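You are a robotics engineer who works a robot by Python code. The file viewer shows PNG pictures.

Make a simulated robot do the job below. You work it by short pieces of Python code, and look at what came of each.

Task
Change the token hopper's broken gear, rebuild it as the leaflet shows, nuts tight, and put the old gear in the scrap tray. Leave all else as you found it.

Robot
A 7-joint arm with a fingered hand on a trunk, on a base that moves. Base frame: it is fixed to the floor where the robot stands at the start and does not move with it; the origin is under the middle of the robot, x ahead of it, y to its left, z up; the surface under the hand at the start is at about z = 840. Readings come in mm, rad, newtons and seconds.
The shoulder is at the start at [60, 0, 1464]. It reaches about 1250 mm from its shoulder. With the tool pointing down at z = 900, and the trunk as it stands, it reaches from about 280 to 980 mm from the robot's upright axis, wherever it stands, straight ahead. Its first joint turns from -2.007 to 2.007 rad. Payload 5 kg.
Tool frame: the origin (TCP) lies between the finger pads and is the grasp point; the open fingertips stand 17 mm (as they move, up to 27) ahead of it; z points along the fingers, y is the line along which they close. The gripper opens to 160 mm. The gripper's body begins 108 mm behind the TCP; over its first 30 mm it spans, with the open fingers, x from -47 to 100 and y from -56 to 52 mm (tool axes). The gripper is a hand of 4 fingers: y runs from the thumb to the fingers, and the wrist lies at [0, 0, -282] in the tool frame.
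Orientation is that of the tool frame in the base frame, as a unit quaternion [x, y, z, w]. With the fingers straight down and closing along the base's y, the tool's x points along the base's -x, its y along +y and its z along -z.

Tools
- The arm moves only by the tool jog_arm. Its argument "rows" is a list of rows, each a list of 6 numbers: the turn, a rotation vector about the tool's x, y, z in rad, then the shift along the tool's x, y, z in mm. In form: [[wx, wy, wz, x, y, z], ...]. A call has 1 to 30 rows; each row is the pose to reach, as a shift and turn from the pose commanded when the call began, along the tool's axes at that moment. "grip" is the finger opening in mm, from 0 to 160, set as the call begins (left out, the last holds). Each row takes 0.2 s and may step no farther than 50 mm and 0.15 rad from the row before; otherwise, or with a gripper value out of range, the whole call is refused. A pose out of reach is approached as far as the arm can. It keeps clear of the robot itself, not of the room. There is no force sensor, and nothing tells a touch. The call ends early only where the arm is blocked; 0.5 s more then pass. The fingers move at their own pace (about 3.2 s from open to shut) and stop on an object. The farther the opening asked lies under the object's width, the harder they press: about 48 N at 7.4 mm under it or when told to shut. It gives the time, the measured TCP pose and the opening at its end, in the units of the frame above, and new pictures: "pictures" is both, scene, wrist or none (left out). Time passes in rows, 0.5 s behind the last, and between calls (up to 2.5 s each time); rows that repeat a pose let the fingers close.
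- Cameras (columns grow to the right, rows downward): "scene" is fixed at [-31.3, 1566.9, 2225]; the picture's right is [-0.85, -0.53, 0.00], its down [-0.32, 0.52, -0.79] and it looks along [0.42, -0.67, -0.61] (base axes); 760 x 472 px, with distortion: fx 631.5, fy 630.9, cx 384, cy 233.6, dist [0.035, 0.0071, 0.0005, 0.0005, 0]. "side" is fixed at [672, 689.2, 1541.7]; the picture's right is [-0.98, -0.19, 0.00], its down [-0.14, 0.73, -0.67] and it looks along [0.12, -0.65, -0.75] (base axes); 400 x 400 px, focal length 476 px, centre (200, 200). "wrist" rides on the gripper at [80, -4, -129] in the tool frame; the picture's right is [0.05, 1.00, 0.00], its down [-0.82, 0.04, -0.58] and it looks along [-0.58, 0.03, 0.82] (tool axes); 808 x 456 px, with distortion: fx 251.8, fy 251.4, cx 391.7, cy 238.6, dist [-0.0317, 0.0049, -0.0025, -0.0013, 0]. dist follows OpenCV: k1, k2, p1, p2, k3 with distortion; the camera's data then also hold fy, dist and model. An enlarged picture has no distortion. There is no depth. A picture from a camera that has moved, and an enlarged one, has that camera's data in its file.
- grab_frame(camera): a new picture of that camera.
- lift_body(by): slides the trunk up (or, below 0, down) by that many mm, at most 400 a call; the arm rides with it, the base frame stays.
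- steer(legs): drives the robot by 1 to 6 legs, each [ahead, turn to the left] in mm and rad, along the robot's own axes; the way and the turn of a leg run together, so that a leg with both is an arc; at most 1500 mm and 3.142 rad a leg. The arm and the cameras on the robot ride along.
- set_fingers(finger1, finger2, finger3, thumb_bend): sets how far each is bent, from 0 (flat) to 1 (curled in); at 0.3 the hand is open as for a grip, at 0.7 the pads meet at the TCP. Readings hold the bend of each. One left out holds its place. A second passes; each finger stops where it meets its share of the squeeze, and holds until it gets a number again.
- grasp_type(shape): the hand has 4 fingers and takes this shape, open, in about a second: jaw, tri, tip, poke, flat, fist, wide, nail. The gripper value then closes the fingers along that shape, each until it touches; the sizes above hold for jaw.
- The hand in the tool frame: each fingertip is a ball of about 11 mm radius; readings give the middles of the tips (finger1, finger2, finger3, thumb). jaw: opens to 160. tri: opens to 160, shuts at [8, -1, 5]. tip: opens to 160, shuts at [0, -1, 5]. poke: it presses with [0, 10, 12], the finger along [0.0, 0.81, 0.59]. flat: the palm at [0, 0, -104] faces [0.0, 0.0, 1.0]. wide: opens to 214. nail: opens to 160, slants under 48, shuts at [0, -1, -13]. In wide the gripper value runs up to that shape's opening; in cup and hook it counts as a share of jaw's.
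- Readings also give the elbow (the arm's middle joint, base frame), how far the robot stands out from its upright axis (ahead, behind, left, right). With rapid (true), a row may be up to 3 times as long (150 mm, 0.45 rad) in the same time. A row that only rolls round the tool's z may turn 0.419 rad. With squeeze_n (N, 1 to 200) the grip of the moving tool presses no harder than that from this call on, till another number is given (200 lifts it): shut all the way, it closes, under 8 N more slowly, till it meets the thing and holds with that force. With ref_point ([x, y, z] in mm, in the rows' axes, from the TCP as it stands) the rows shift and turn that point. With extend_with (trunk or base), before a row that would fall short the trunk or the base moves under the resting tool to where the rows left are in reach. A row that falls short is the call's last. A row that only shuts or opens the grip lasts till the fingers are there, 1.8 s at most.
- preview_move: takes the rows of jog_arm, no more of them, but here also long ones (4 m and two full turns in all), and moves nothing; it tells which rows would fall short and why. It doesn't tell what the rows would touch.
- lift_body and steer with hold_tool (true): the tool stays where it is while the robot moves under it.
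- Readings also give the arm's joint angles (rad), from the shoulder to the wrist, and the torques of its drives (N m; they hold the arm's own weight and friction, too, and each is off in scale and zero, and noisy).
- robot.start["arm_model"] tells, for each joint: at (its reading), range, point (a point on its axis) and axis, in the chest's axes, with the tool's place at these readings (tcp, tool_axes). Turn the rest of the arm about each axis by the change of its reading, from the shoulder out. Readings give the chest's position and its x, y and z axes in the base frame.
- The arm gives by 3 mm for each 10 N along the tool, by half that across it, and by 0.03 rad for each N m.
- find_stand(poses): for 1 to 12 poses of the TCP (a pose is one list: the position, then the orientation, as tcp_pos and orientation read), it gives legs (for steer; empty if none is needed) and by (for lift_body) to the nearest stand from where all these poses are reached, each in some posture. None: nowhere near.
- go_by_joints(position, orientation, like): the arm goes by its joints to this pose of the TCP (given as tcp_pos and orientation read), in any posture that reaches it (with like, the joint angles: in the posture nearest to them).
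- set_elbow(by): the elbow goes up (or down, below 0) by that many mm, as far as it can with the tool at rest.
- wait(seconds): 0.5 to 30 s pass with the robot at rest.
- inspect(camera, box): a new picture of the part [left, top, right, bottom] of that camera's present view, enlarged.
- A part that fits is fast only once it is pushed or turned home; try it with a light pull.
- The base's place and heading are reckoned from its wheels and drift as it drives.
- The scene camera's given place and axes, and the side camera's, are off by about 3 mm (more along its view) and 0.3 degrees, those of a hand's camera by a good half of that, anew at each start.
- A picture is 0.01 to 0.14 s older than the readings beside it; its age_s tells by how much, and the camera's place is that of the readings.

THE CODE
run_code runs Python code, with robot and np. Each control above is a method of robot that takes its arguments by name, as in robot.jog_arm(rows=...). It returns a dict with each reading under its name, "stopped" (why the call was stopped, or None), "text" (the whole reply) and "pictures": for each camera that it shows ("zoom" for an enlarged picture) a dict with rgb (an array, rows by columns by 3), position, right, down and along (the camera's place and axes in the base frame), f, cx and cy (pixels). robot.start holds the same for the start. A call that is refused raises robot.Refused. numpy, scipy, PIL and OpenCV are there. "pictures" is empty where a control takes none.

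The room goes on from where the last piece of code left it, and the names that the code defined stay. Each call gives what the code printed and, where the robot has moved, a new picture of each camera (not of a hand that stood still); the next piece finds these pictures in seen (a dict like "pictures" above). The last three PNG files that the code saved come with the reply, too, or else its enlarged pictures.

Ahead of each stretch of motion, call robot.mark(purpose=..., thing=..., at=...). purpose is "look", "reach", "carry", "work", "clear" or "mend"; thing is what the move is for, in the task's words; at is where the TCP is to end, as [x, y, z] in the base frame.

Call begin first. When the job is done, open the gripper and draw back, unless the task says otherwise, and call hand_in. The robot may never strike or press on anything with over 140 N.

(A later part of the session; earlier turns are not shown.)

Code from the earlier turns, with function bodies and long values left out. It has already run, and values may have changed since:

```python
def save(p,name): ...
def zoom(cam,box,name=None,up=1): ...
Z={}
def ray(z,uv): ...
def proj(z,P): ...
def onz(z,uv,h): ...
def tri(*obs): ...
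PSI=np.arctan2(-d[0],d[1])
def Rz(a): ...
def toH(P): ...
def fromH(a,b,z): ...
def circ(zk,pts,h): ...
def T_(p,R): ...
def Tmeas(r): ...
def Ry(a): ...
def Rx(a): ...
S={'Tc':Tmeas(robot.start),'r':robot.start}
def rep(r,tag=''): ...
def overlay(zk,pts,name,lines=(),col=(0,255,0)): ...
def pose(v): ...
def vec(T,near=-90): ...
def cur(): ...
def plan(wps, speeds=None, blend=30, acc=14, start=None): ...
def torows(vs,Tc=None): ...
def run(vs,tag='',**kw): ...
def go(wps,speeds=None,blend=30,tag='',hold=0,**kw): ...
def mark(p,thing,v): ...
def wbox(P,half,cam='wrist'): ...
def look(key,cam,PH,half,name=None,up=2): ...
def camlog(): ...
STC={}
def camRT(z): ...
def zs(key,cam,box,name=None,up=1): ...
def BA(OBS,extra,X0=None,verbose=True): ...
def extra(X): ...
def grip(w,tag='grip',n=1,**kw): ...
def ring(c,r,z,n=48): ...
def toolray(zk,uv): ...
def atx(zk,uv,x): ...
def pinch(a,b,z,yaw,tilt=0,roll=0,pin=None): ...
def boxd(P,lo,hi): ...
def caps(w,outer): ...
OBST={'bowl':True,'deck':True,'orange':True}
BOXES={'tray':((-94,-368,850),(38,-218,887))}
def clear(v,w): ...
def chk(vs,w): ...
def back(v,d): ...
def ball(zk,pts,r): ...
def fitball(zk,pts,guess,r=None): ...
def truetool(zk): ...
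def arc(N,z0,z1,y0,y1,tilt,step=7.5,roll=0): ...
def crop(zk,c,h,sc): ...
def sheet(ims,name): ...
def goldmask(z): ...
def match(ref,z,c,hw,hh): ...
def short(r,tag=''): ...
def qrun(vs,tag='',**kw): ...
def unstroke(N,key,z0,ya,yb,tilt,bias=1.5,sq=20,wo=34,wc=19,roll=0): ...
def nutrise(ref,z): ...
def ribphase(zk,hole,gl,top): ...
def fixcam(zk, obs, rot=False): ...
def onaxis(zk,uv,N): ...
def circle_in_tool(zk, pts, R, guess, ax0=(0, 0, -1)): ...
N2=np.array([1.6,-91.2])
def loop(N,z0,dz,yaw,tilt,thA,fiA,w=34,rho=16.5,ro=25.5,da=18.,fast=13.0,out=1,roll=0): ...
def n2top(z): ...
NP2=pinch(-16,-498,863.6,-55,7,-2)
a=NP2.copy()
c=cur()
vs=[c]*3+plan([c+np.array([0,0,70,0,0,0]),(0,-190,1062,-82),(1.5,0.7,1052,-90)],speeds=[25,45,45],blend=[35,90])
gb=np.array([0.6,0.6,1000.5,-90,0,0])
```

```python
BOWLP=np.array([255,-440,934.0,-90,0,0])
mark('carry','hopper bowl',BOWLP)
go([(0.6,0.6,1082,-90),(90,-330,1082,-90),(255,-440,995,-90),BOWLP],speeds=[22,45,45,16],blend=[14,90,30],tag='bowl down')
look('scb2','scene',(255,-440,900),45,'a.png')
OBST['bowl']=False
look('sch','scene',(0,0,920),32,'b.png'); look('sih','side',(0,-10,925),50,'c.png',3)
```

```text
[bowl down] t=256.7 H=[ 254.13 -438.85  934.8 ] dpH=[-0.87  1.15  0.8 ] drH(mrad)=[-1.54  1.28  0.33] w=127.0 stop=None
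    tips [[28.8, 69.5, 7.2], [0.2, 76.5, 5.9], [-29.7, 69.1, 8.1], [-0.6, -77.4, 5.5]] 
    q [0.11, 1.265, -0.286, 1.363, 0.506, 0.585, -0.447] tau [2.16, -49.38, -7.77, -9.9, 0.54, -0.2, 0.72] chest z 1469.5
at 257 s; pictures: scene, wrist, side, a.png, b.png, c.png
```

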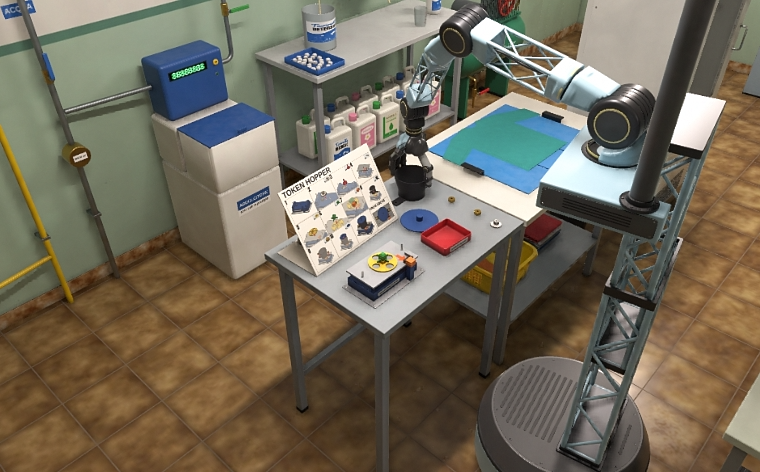

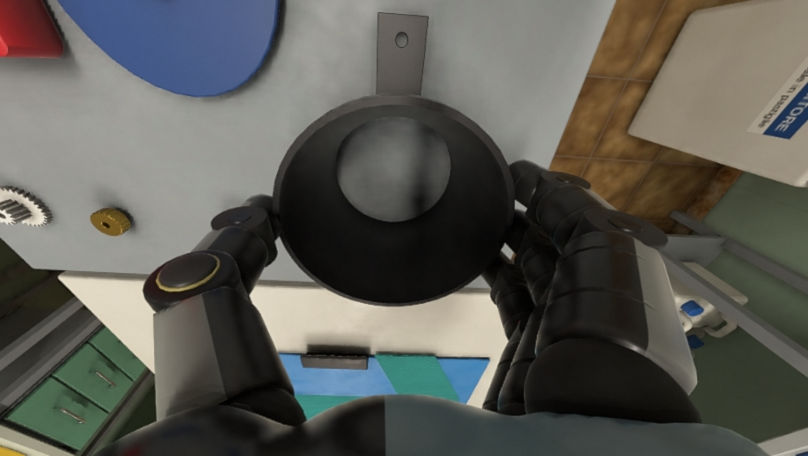

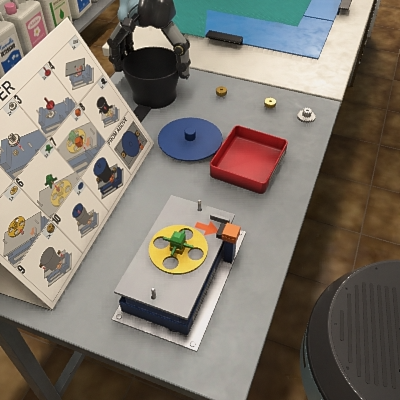

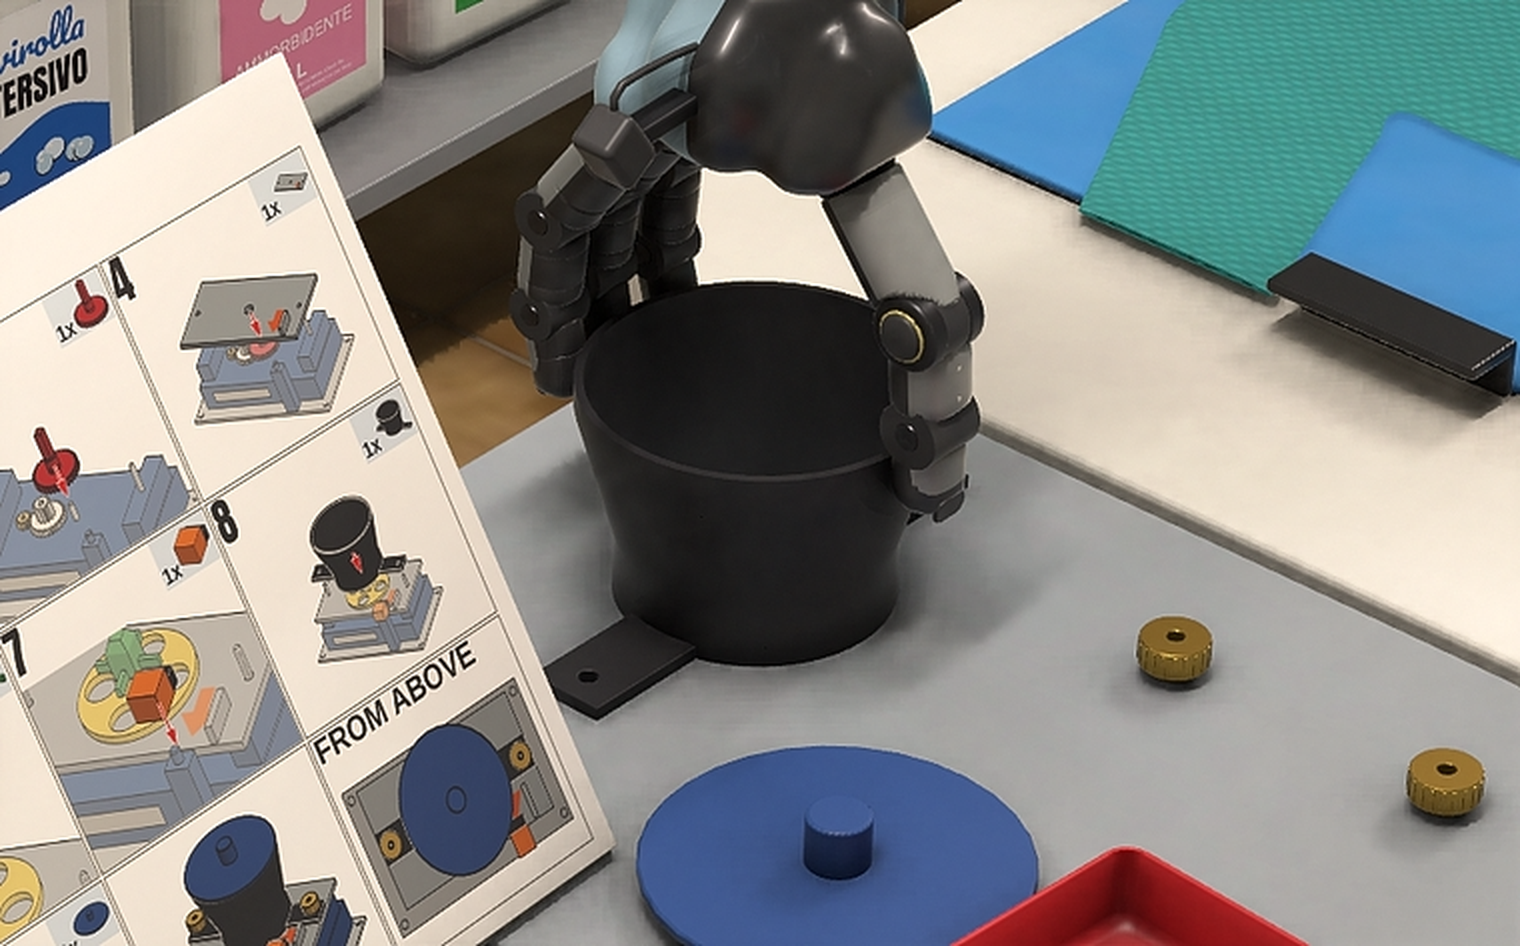

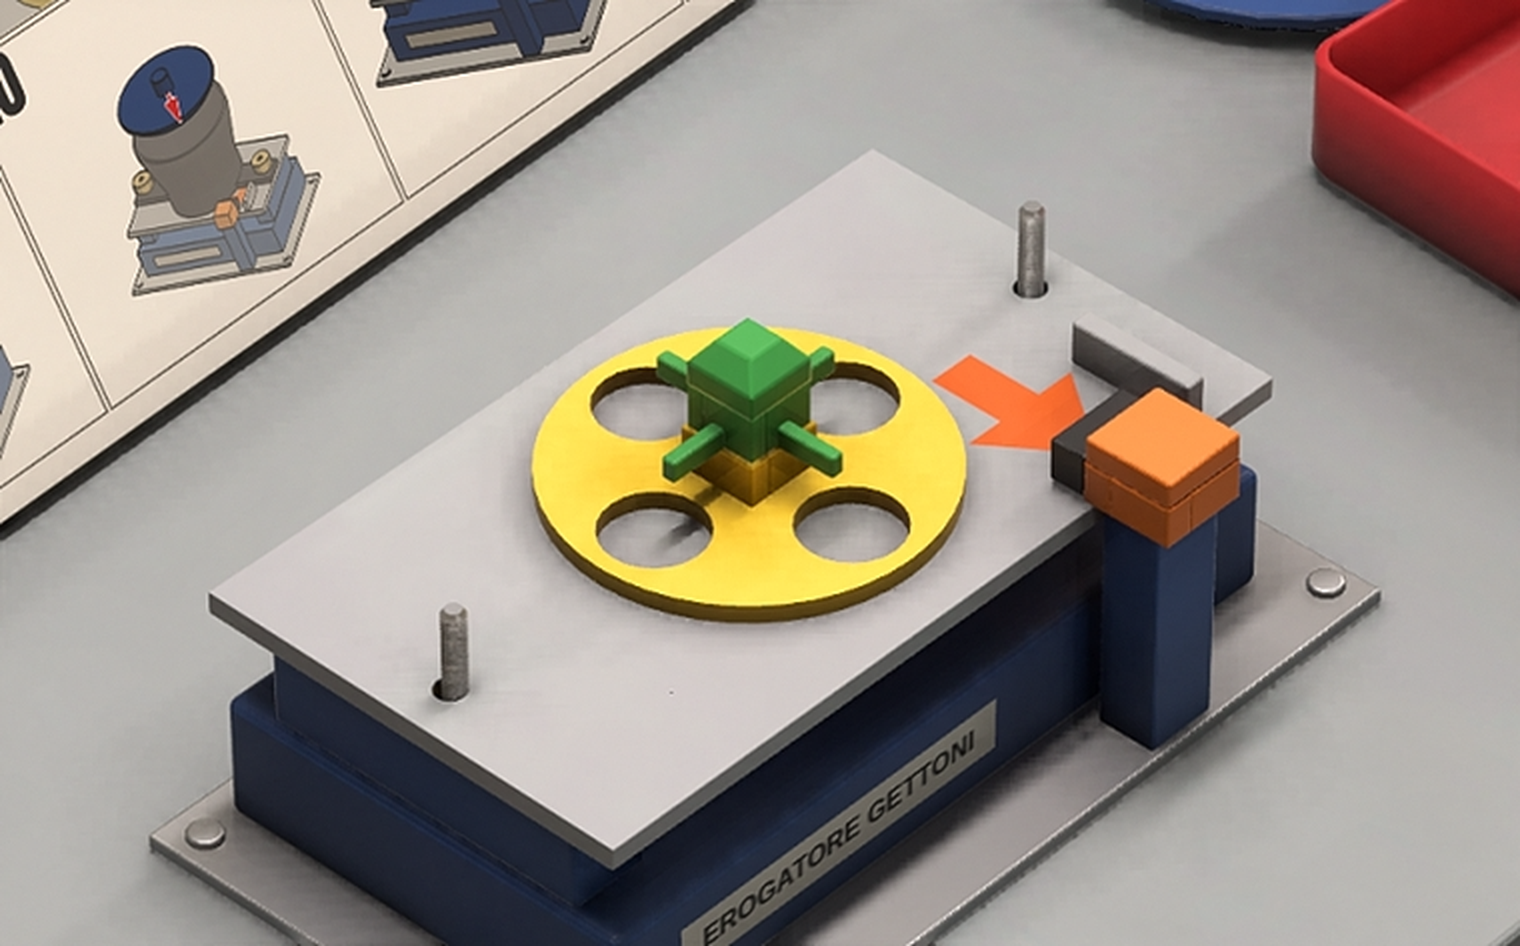

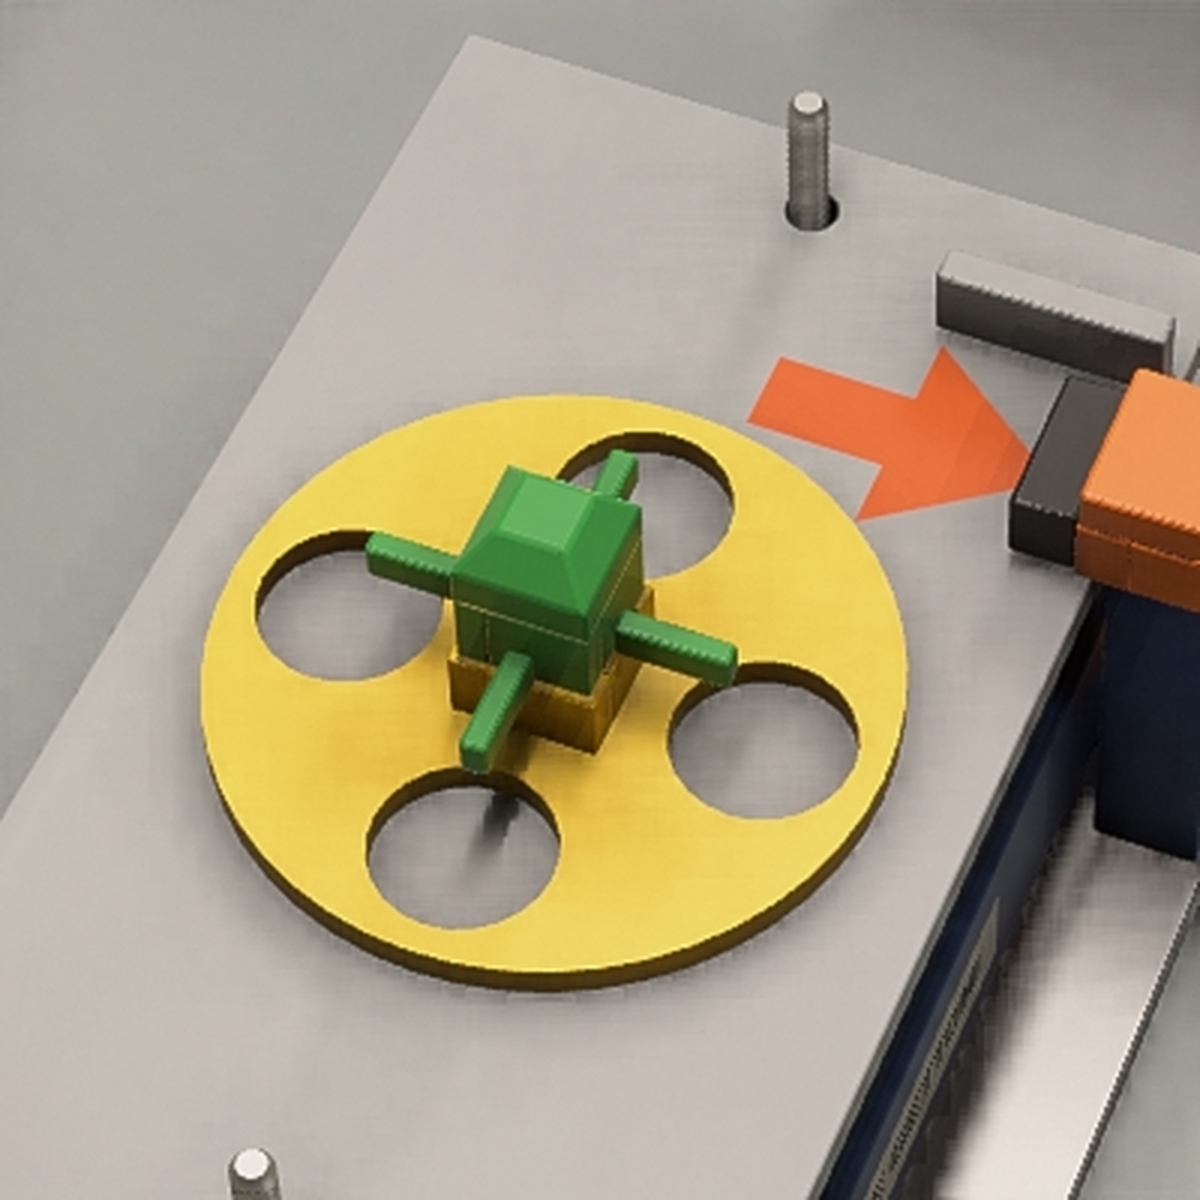

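```python
STC[Z['w7in']['st']]=(np.eye(3),Rz(PSI)@np.array([-1.45,-0.3,0]))
def T3(*o):
    P,e=tri(*o); return np.round(toH(P),1),np.round(e.max(),1)
print('sh -a+b',T3(('sih',(588,601)),('sch',(753,401)),('w7in',(717,254))))
print('sh +a+b',T3(('sih',(453,572)),('sch',(688,365)),('w7in',(921,270))))
print('sh -a-b',T3(('sih',(641,505)),('sch',(811,360)),('w7in',(706,471))))
print('sh +a-b',T3(('sih',(510,466)),('w7in',(905,488))))
print('top',T3(('sih',(545,510)),('sch',(749,343)),('w7in',(815,327))))
print('arm',T3(('sih',(729,653)),('sch',(835,454)),('w7in',(553,430))))
print('green bottom',onaxis('sih',(589,695),(-8.3,10.3)),'hub top',onaxis('sih',(595,700),(-9.3,11.4)),'hub bottom',onaxis('sih',(595,753),(-9.3,11.4)), T3(('sih',(595,753)),('sch',(752,505))))
print('hub -a-b',toH(onz('w7in',(696,637),922)),toH(onz('w7in',(884,652),922)))
print('disc',circ('sih',[(201,680),(560,395),(908,680),(545,971),(300,885),(800,487)],922))
print('studs',T3(('sih',(808,102)),('sch',(1031,207))),T3(('sih',(252,1163)),('sch',(453,609))))
print('orange',[T3(('sch',a),('w7o',b),('si_h',c)) for a,b,c in (((1157,389),(712,620),(806,333)),((1238,436),(333,595),(887,360)),((1169,486),(340,206),(863,428)),((1087,438),(722,233),(774,401)))])
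print('orange bottom',onaxis('sch',(1168,547),(-80.3,-42.7)))
```

```text
sh -a+b (array([ -7.6,   9.8, 951.8]), np.float64(1.0))
sh +a+b (array([ 11.1,  10.6, 951. ]), np.float64(0.3))
sh -a-b (array([ -7.5,  -8.4, 951.1]), np.float64(0.2))
sh +a-b (array([ 11.1,  -8.3, 951. ]), np.float64(0.0))
top (array([  1.8,   1.2, 956.8]), np.float64(0.5))
arm (array([-23.2,   1.1, 939.1]), np.float64(0.2))
green bottom [ -7.53  10.67 933.96] hub top [ -8.82  11.63 934.77] hub bottom [ -8.49  11.79 922.79] (array([ -8.7,  11.9, 923.3]), np.float64(0.1))
hub -a-b [ -8.37  -9.13 922.  ] [ 12.41  -9.17 922.  ]
disc (array([2.06, 1.44]), np.float64(46.63795414213996))
studs (array([  1.8, -90.9, 939.6]), np.float64(0.1)) (array([  1.9,  92.9, 939.4]), np.float64(0.0))
orange [(array([-56.9, -66. , 935.3]), np.float64(0.7)), (array([-79.8, -65.8, 935.1]), np.float64(0.2)), (array([-80.3, -42.6, 935.4]), np.float64(0.7)), (array([-56.8, -42.6, 935.5]), np.float64(0.4))]
orange bottom [-80.21 -42.62 918.42]
at 257 s; pictures: none, as the robot has not moved
```

```python
c=cur()
zs('wbp','wrist',[310,0,480,96],None,2)
mark('clear','hopper bowl',c+np.array([0,0,55,0,0,0]))
print(qrun([c]*4+plan([c+np.array([0,0,55,0,0,0])],speeds=25),'release bowl',grip=156))
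BOXES['bowl']=((187,-508,850),(323,-372,943)); BOXES['green']=((-24,-24,917),(27,27,957)); del BOXES['tongue']
ORG=np.array([-68.5,-54.3])
go_=pinch(*ORG,930.5,-180); pre=go_+np.array([0,0,27,0,0,0])
vs=plan([(120,-380,1010,-115),(-60,-80,1000,-175),pre],speeds=[45,45,25],blend=[80,35]); chk(vs,100)
print(robot.preview_move(rows=torows(vs))['text'])
mark('reach','orange block',pre)
short(robot.grasp_type(shape='tip'))
run(vs,'pre orange',grip=38); camlog()
look('wo1','wrist',(*ORG,930),60,'a.png'); zs('wo1f','wrist',[0,0,808,456],'b.png',2)
```

```text
dp=[0.62 0.83 1.4 ] drz=-2 w=155.1 tau7=0.8
15 rows; clearance bowl,deck,orange,rib,leaflet,table,boxes [1009.    30.8   38.6   31.6   86.6   93.7   31.1] [ 0 14 13 14  0 14  0]
every row is in reach
fingertips at the last pose, as now bent (base frame): [[727.0, 123.0, 957.0], [697.0, 129.0, 957.0], [668.0, 133.0, 957.0], [731.0, 304.0, 959.0]]
[pre orange] t=264.5 H=[-67.78 -55.48 963.  ] dpH=[ 0.72 -1.18  1.3 ] drH(mrad)=[-1.62 -4.17 -0.92] w=37.8 stop=None
    tips [[30.3, 125.4, -15.1], [-0.5, 29.2, 6.4], [-29.4, 122.5, -12.7], [0.1, -31.9, 3.8]] 
    q [-0.693, 1.042, -0.3, 2.049, 1.307, 0.262, 0.998] tau [1.03, -38.9, -7.41, -2.57, 0.47, -0.17, 0.79] chest z 1469.5
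cam in tool(meas) [  79.79   -4.3  -129.08] in cmd [  79.99   -3.26 -130.7 ]
at 264 s; pictures: scene, wrist, side, a.png, b.png
```

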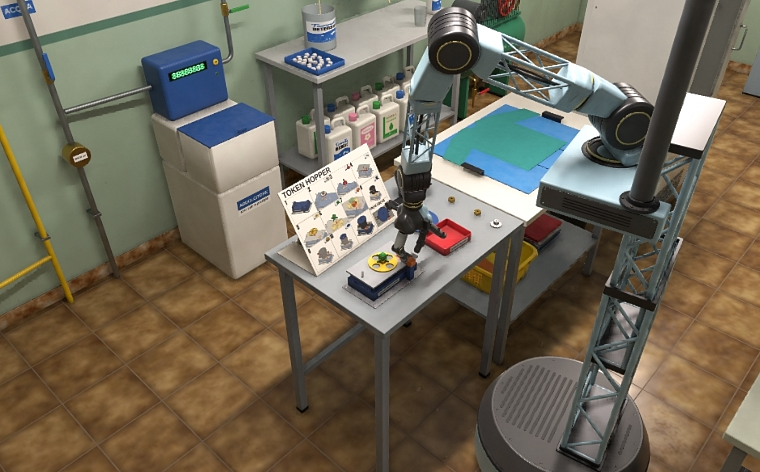

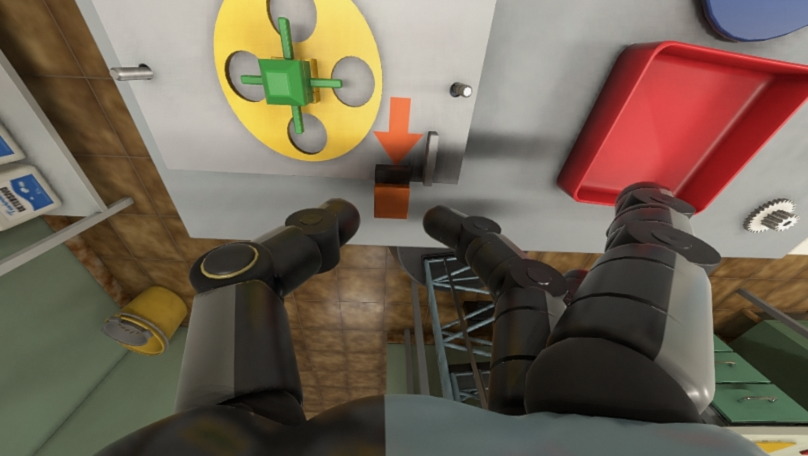

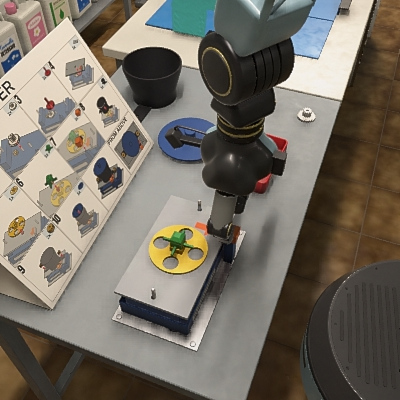

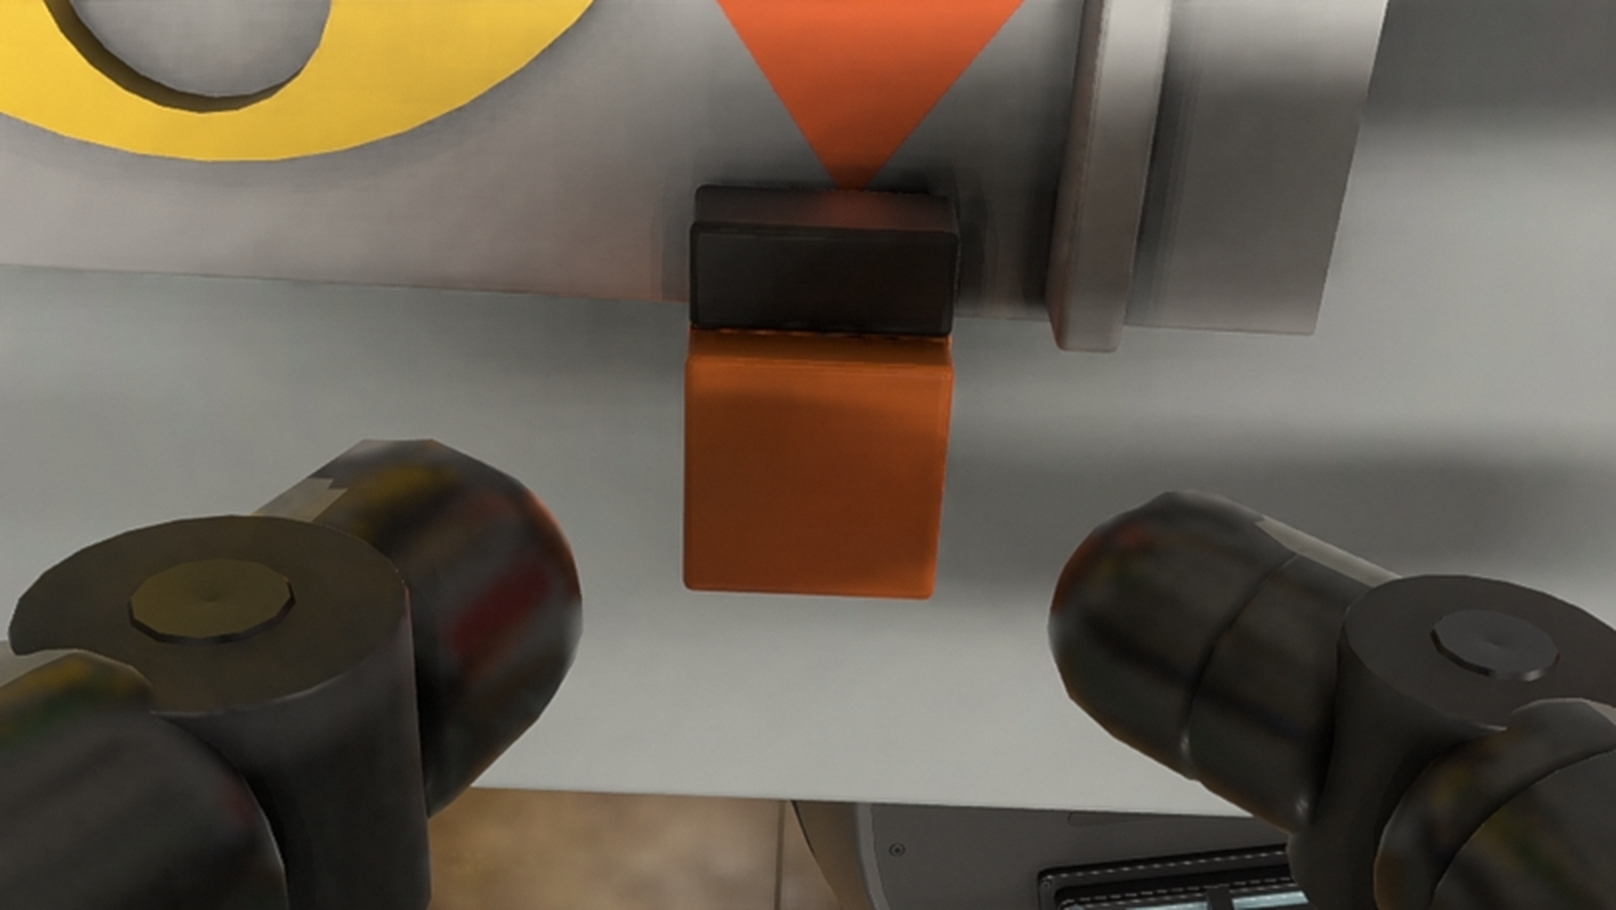

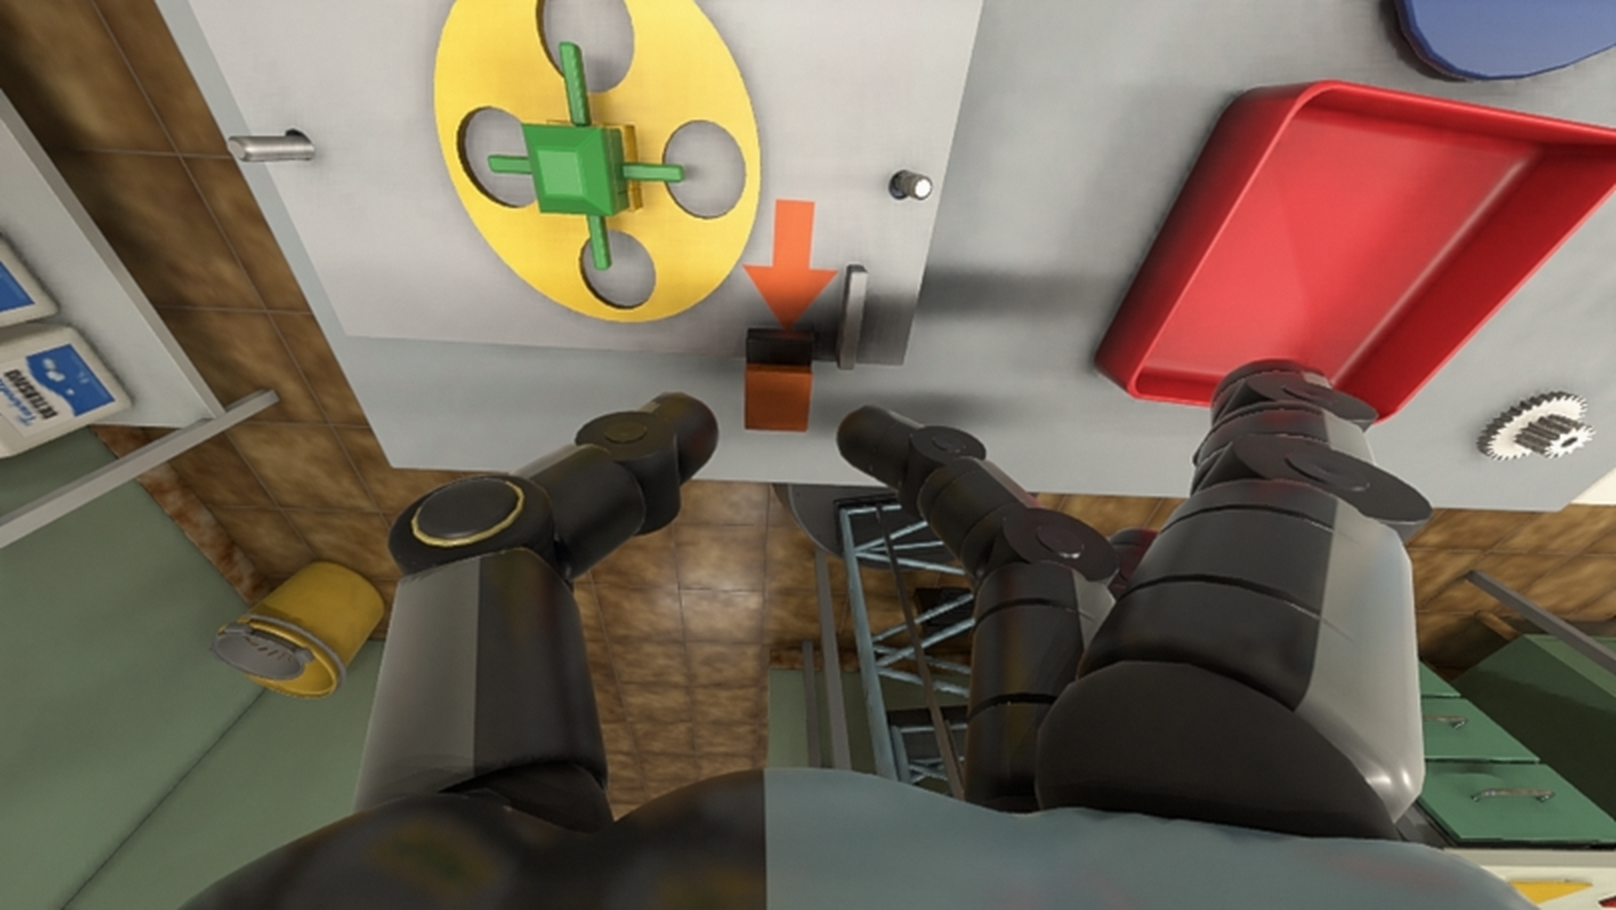

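```python
def rel(zk,uv,h,dz=1.1,T=None):
    # point on level h, as if the tool stood exactly at the commanded pose (dz higher)
    T=(S['Tc'] if T is None else T).copy(); p,d=toolray(zk,uv); p=T[:3,:3]@p+T[:3,3]+[0,0,dz]; d=T[:3,:3]@d
    return toH(p+d*(h-p[2])/d[2])
P=np.array([rel('wo1',p,935.0) for p in ((685,357),(953,368),(683,590),(934,600))]); print(P,P.mean(0))
print('stud2',rel('wo1f',(923,186),939.4),'green',rel('wo1f',(558,168),957))
c=P.mean(0)
go_=pinch(c[0]-0.3,c[1],928.3,-180)
mark('reach','orange block',go_)
go([go_],speeds=14,tag='at orange',grip=34)
grip(15,'pinch orange',squeeze_n=40)
look('wo2','wrist',(*ORG,930),50,'a.png')
mark('work','orange block',go_+np.array([0,0,20,0,0,0]))
go([go_+np.array([0,0,20,0,0,0])],speeds=5,tag='pull orange')
look('wo3','wrist',(*ORG,940),50,'b.png'); look('sco','scene',(*ORG,935),16,'c.png')
```

```text
[[-56.65 -41.79 935.  ]
 [-56.48 -65.47 935.  ]
 [-80.39 -41.87 935.  ]
 [-80.27 -65.86 935.  ]] [-68.45 -53.74 935.  ]
stud2 [  2.19 -90.4  939.4 ] green [  2.48   2.11 957.  ]
[at orange] t=265.5 H=[-68.1  -52.69 932.  ] dpH=[ 0.65  1.06 -0.5 ] drH(mrad)=[-1.62 -4.17 -0.92] w=34.1 stop=None
    tips [[30.1, 123.3, -14.8], [0.7, 26.8, 6.2], [-30.0, 121.9, -12.0], [-0.1, -30.6, 4.7]] 
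    q [-0.651, 1.094, -0.248, 2.016, 1.374, 0.22, 0.923] tau [1.9, -39.45, -6.91, -2.5, 0.51, -0.27, 0.73] chest z 1468.9
[pinch orange] t=267.5 H=[-68.44 -53.06 934.3 ] dpH=[0.31 0.69 1.8 ] drH(mrad)=[-1.62 -4.17 -0.92] w=21.1 stop=None
    tips [[30.3, 98.6, 3.1], [0.1, 20.6, 4.5], [-30.6, 100.1, 1.9], [1.0, -19.8, 3.5]] 
    q [-0.656, 1.089, -0.253, 2.018, 1.368, 0.223, 0.929] tau [1.74, -39.4, -6.97, -2.18, 0.48, -0.2, 0.73] chest z 1469.1
[pull orange] t=269.5 H=[-67.72 -54.14 954.2 ] dpH=[ 1.03 -0.4   1.7 ] drH(mrad)=[-1.8  -2.18 -0.92] w=21.0 stop=None
    tips [[29.9, 95.2, 3.7], [0.1, 20.6, 4.5], [-30.1, 95.3, 4.3], [1.0, -19.8, 3.5]] 
    q [-0.682, 1.058, -0.284, 2.04, 1.33, 0.25, 0.972] tau [1.69, -39.49, -7.55, -2.48, 0.5, -0.21, 0.77] chest z 1468.9
at 270 s; pictures: scene, wrist, side, a.png, b.png, c.png
```

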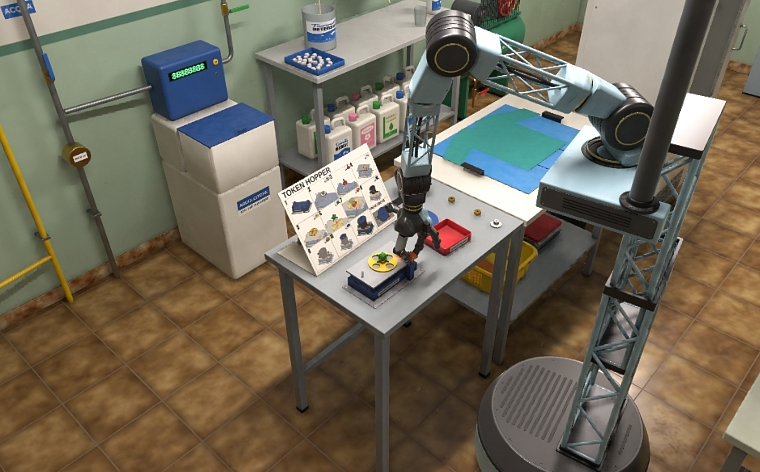

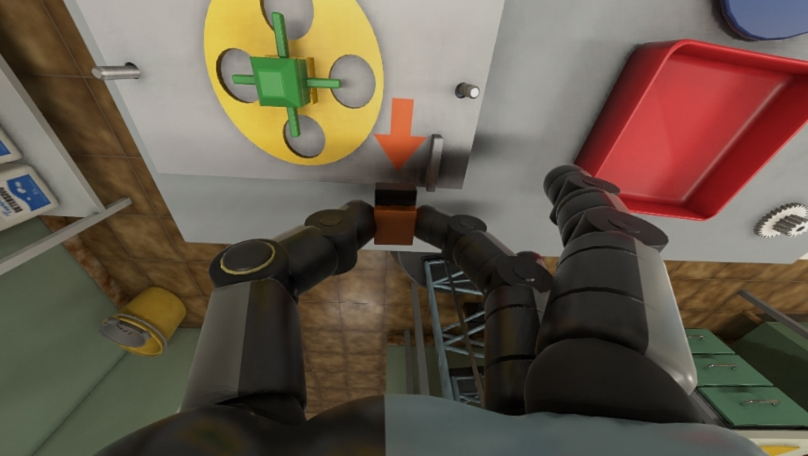

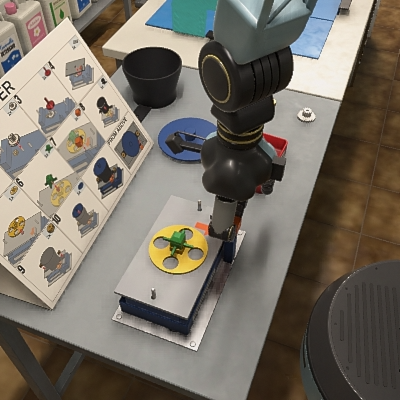

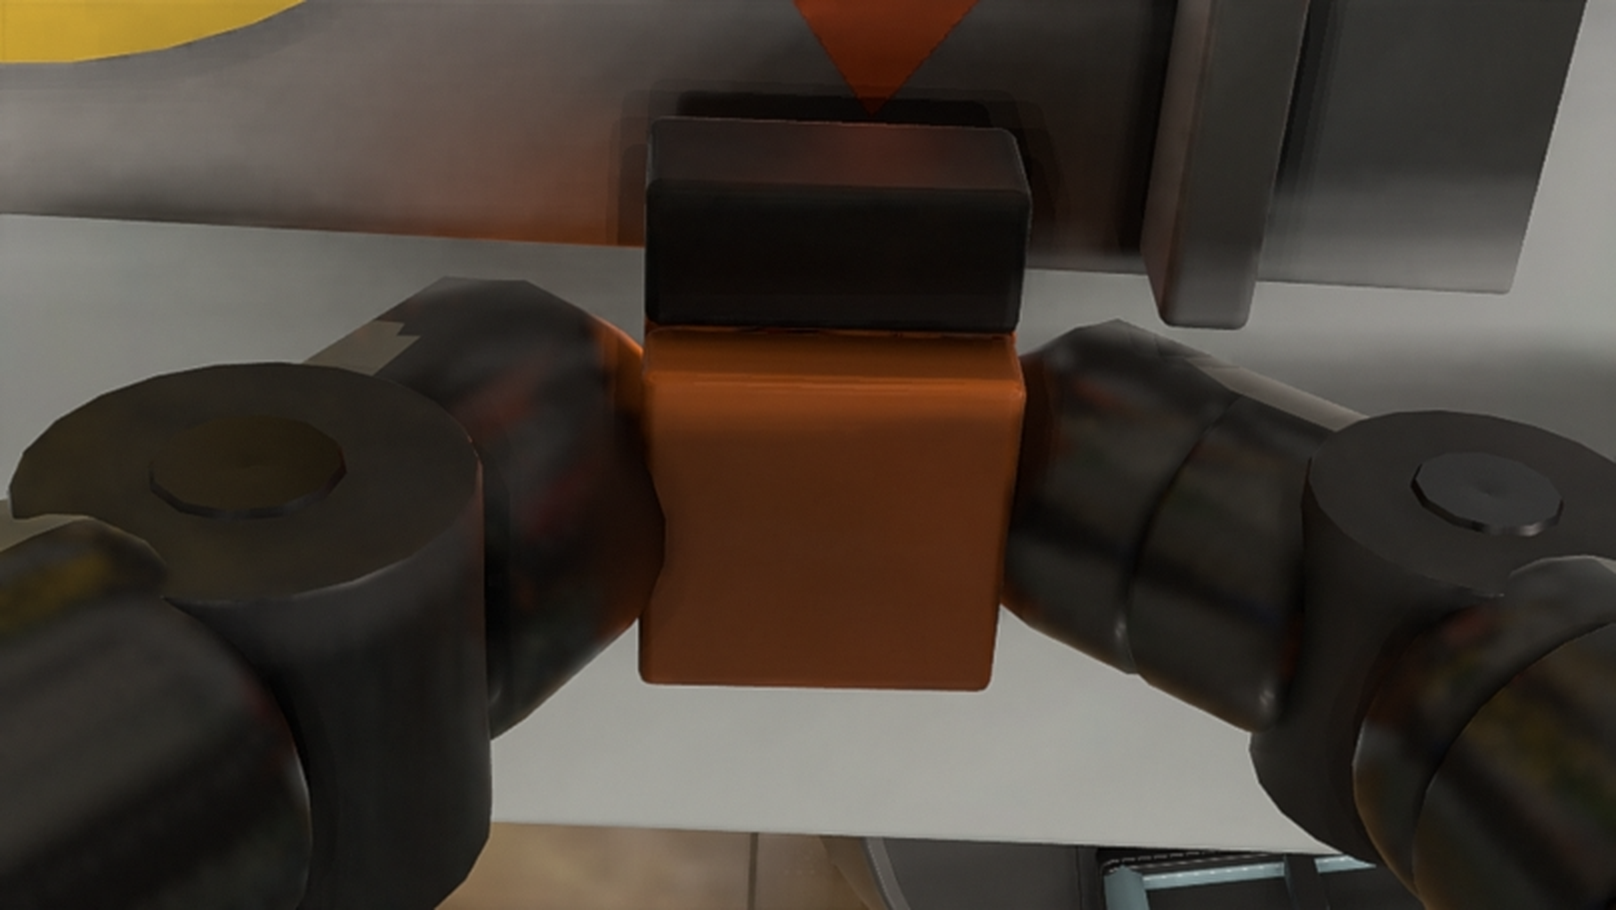

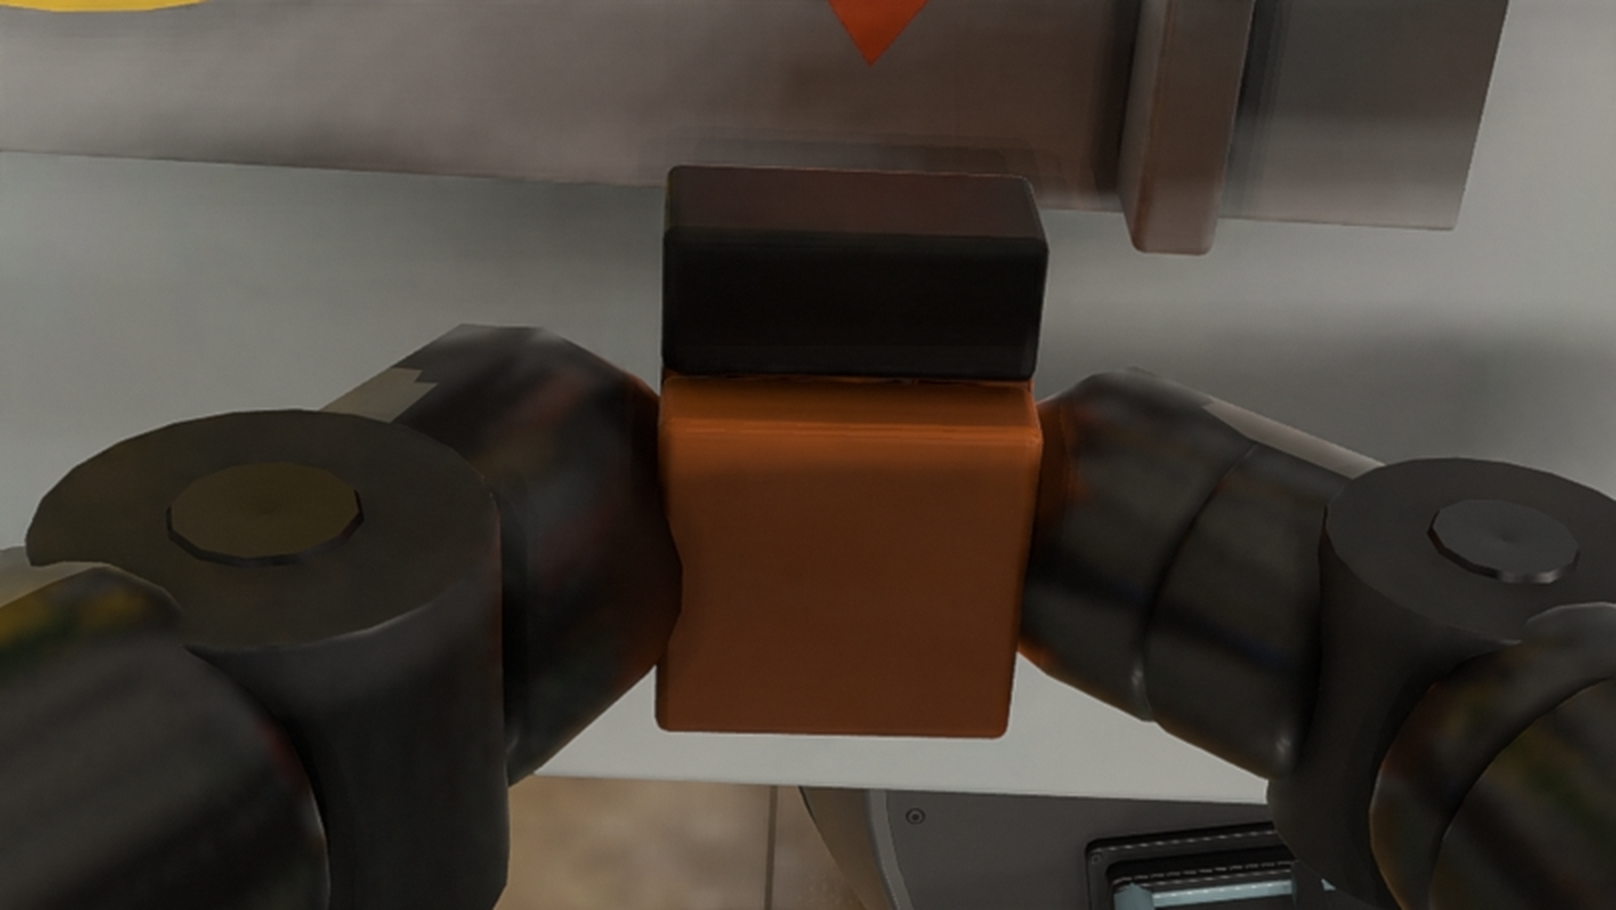

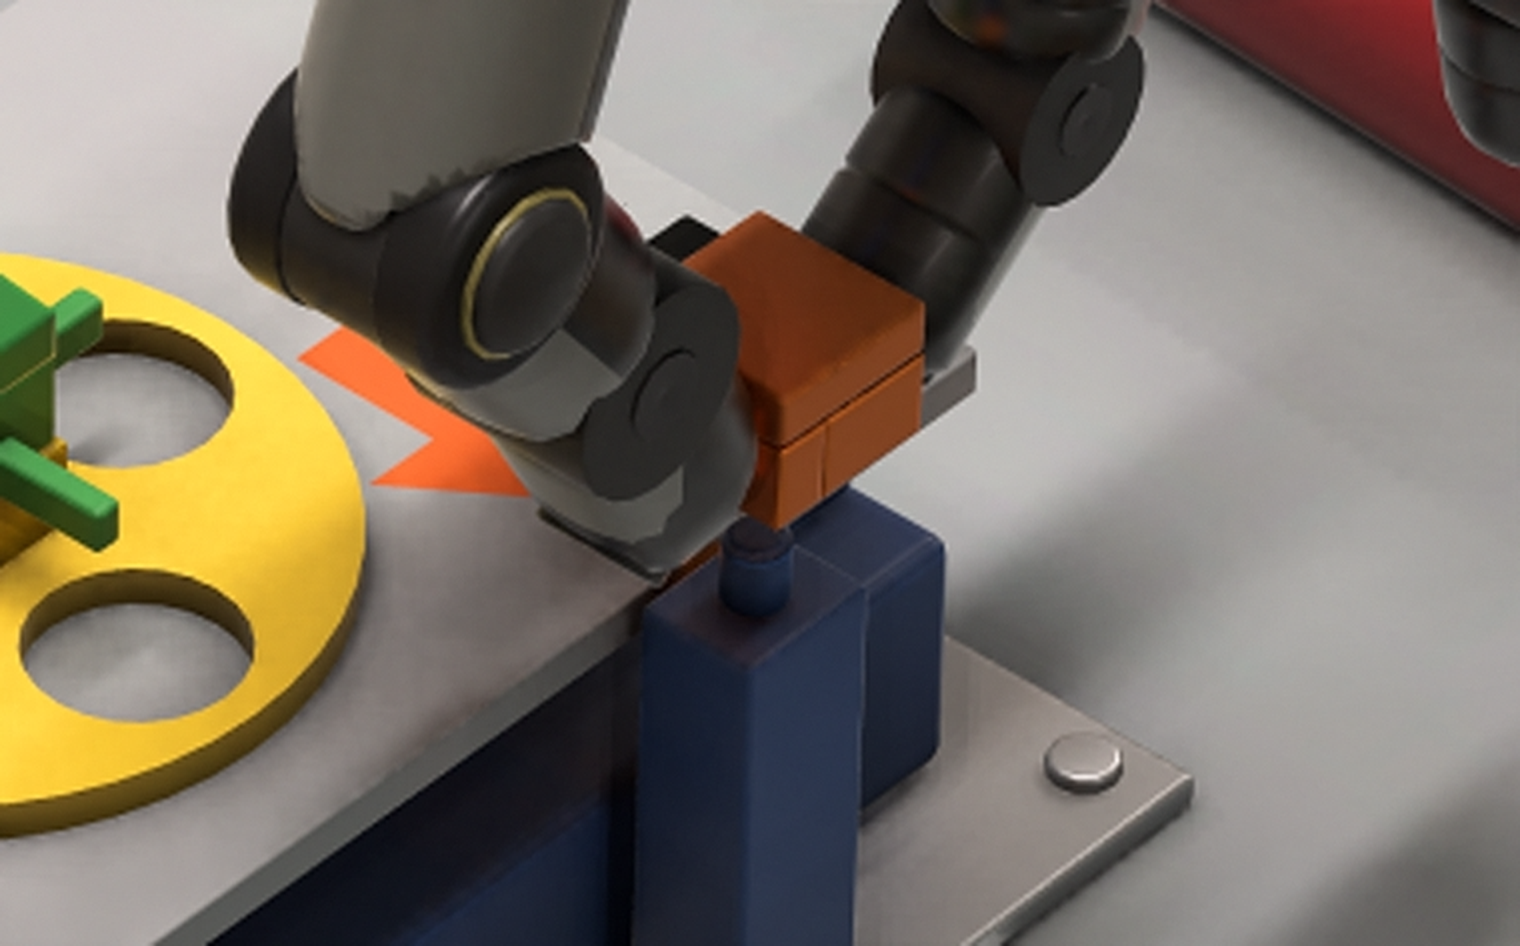

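```python
ORG_G=go_.copy(); OBST['orange']=False
OP=pinch(-127,-54,862.8,-180)
vs=plan([(-127,-54,go_[2]+20,-180),OP],speeds=[30,18],blend=25); chk(vs,22)
mark('carry','orange block',OP)
run(vs,'orange down')
look('wo4','wrist',(-127,-54,860),50,None)
mark('clear','orange block',OP+np.array([0,0,40,0,0,0]))
print(qrun([OP]*3,'release',grip=38))
look('wo5','wrist',(-127,-54,860),50,'a.png')
GR=np.array([1.8,0.9])
gg=pinch(*GR,951.2,-90,0,-2.5); pre=gg+np.array([0,0,26,0,0,0])
vs=plan([(-127,-54,975,-172),(-30,-10,1000,-100),pre],speeds=[35,45,25],blend=[40,25]); chk(vs,38)
mark('reach','green stirrer',pre)
run(vs,'pre green',grip=33)
look('wg1','wrist',(*GR,945),55,'b.png'); zs('wg1f','wrist',[0,0,808,456],'c.png',2)
```

```text
8 rows; clearance bowl,deck,orange,rib,leaflet,table,boxes [1009.    25.9    8.4   18.6  222.    -1.    29.1] [0 0 0 0 7 7 7]
[orange down] t=271.6 H=[-125.03  -54.11  869.9 ] dpH=[ 1.97 -0.11  2.9 ] drH(mrad)=[-1.8  -2.18 -0.92] w=21.0 stop=None
    tips [[29.7, 95.3, 4.8], [0.1, 20.6, 4.5], [-30.1, 95.3, 4.3], [1.0, -19.8, 3.5]] 
    q [-0.763, 1.229, -0.271, 2.039, 1.993, 0.276, 0.419] tau [1.0, -37.72, -8.05, 0.18, 0.46, -0.07, 0.74] chest z 1471.6
dp=[1.91 0.18 2.7 ] drz=-1 w=38.0 tau7=0.76
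16 rows; clearance bowl,deck,orange,rib,leaflet,table,boxes [1009.    33.    34.6   39.1  104.4   10.     9.3] [ 0  0  2  6 15  0 15]
[pre green] t=277.4 H=[  2.05   1.42 983.7 ] dpH=[0.44 0.52 2.3 ] drH(mrad)=[-1.61  0.87 -2.53] w=33.1 stop=None
    tips [[30.0, 121.9, -13.3], [0.2, 27.2, 6.7], [-30.0, 123.6, -14.7], [0.2, -28.5, 4.1]] 
    q [-0.693, 1.044, -0.307, 1.866, 0.829, 0.323, -0.075] tau [2.0, -41.21, -7.85, -5.32, 0.53, -0.31, 0.77] chest z 1470.6
at 277 s; pictures: scene, wrist, side, a.png, b.png, c.png
```

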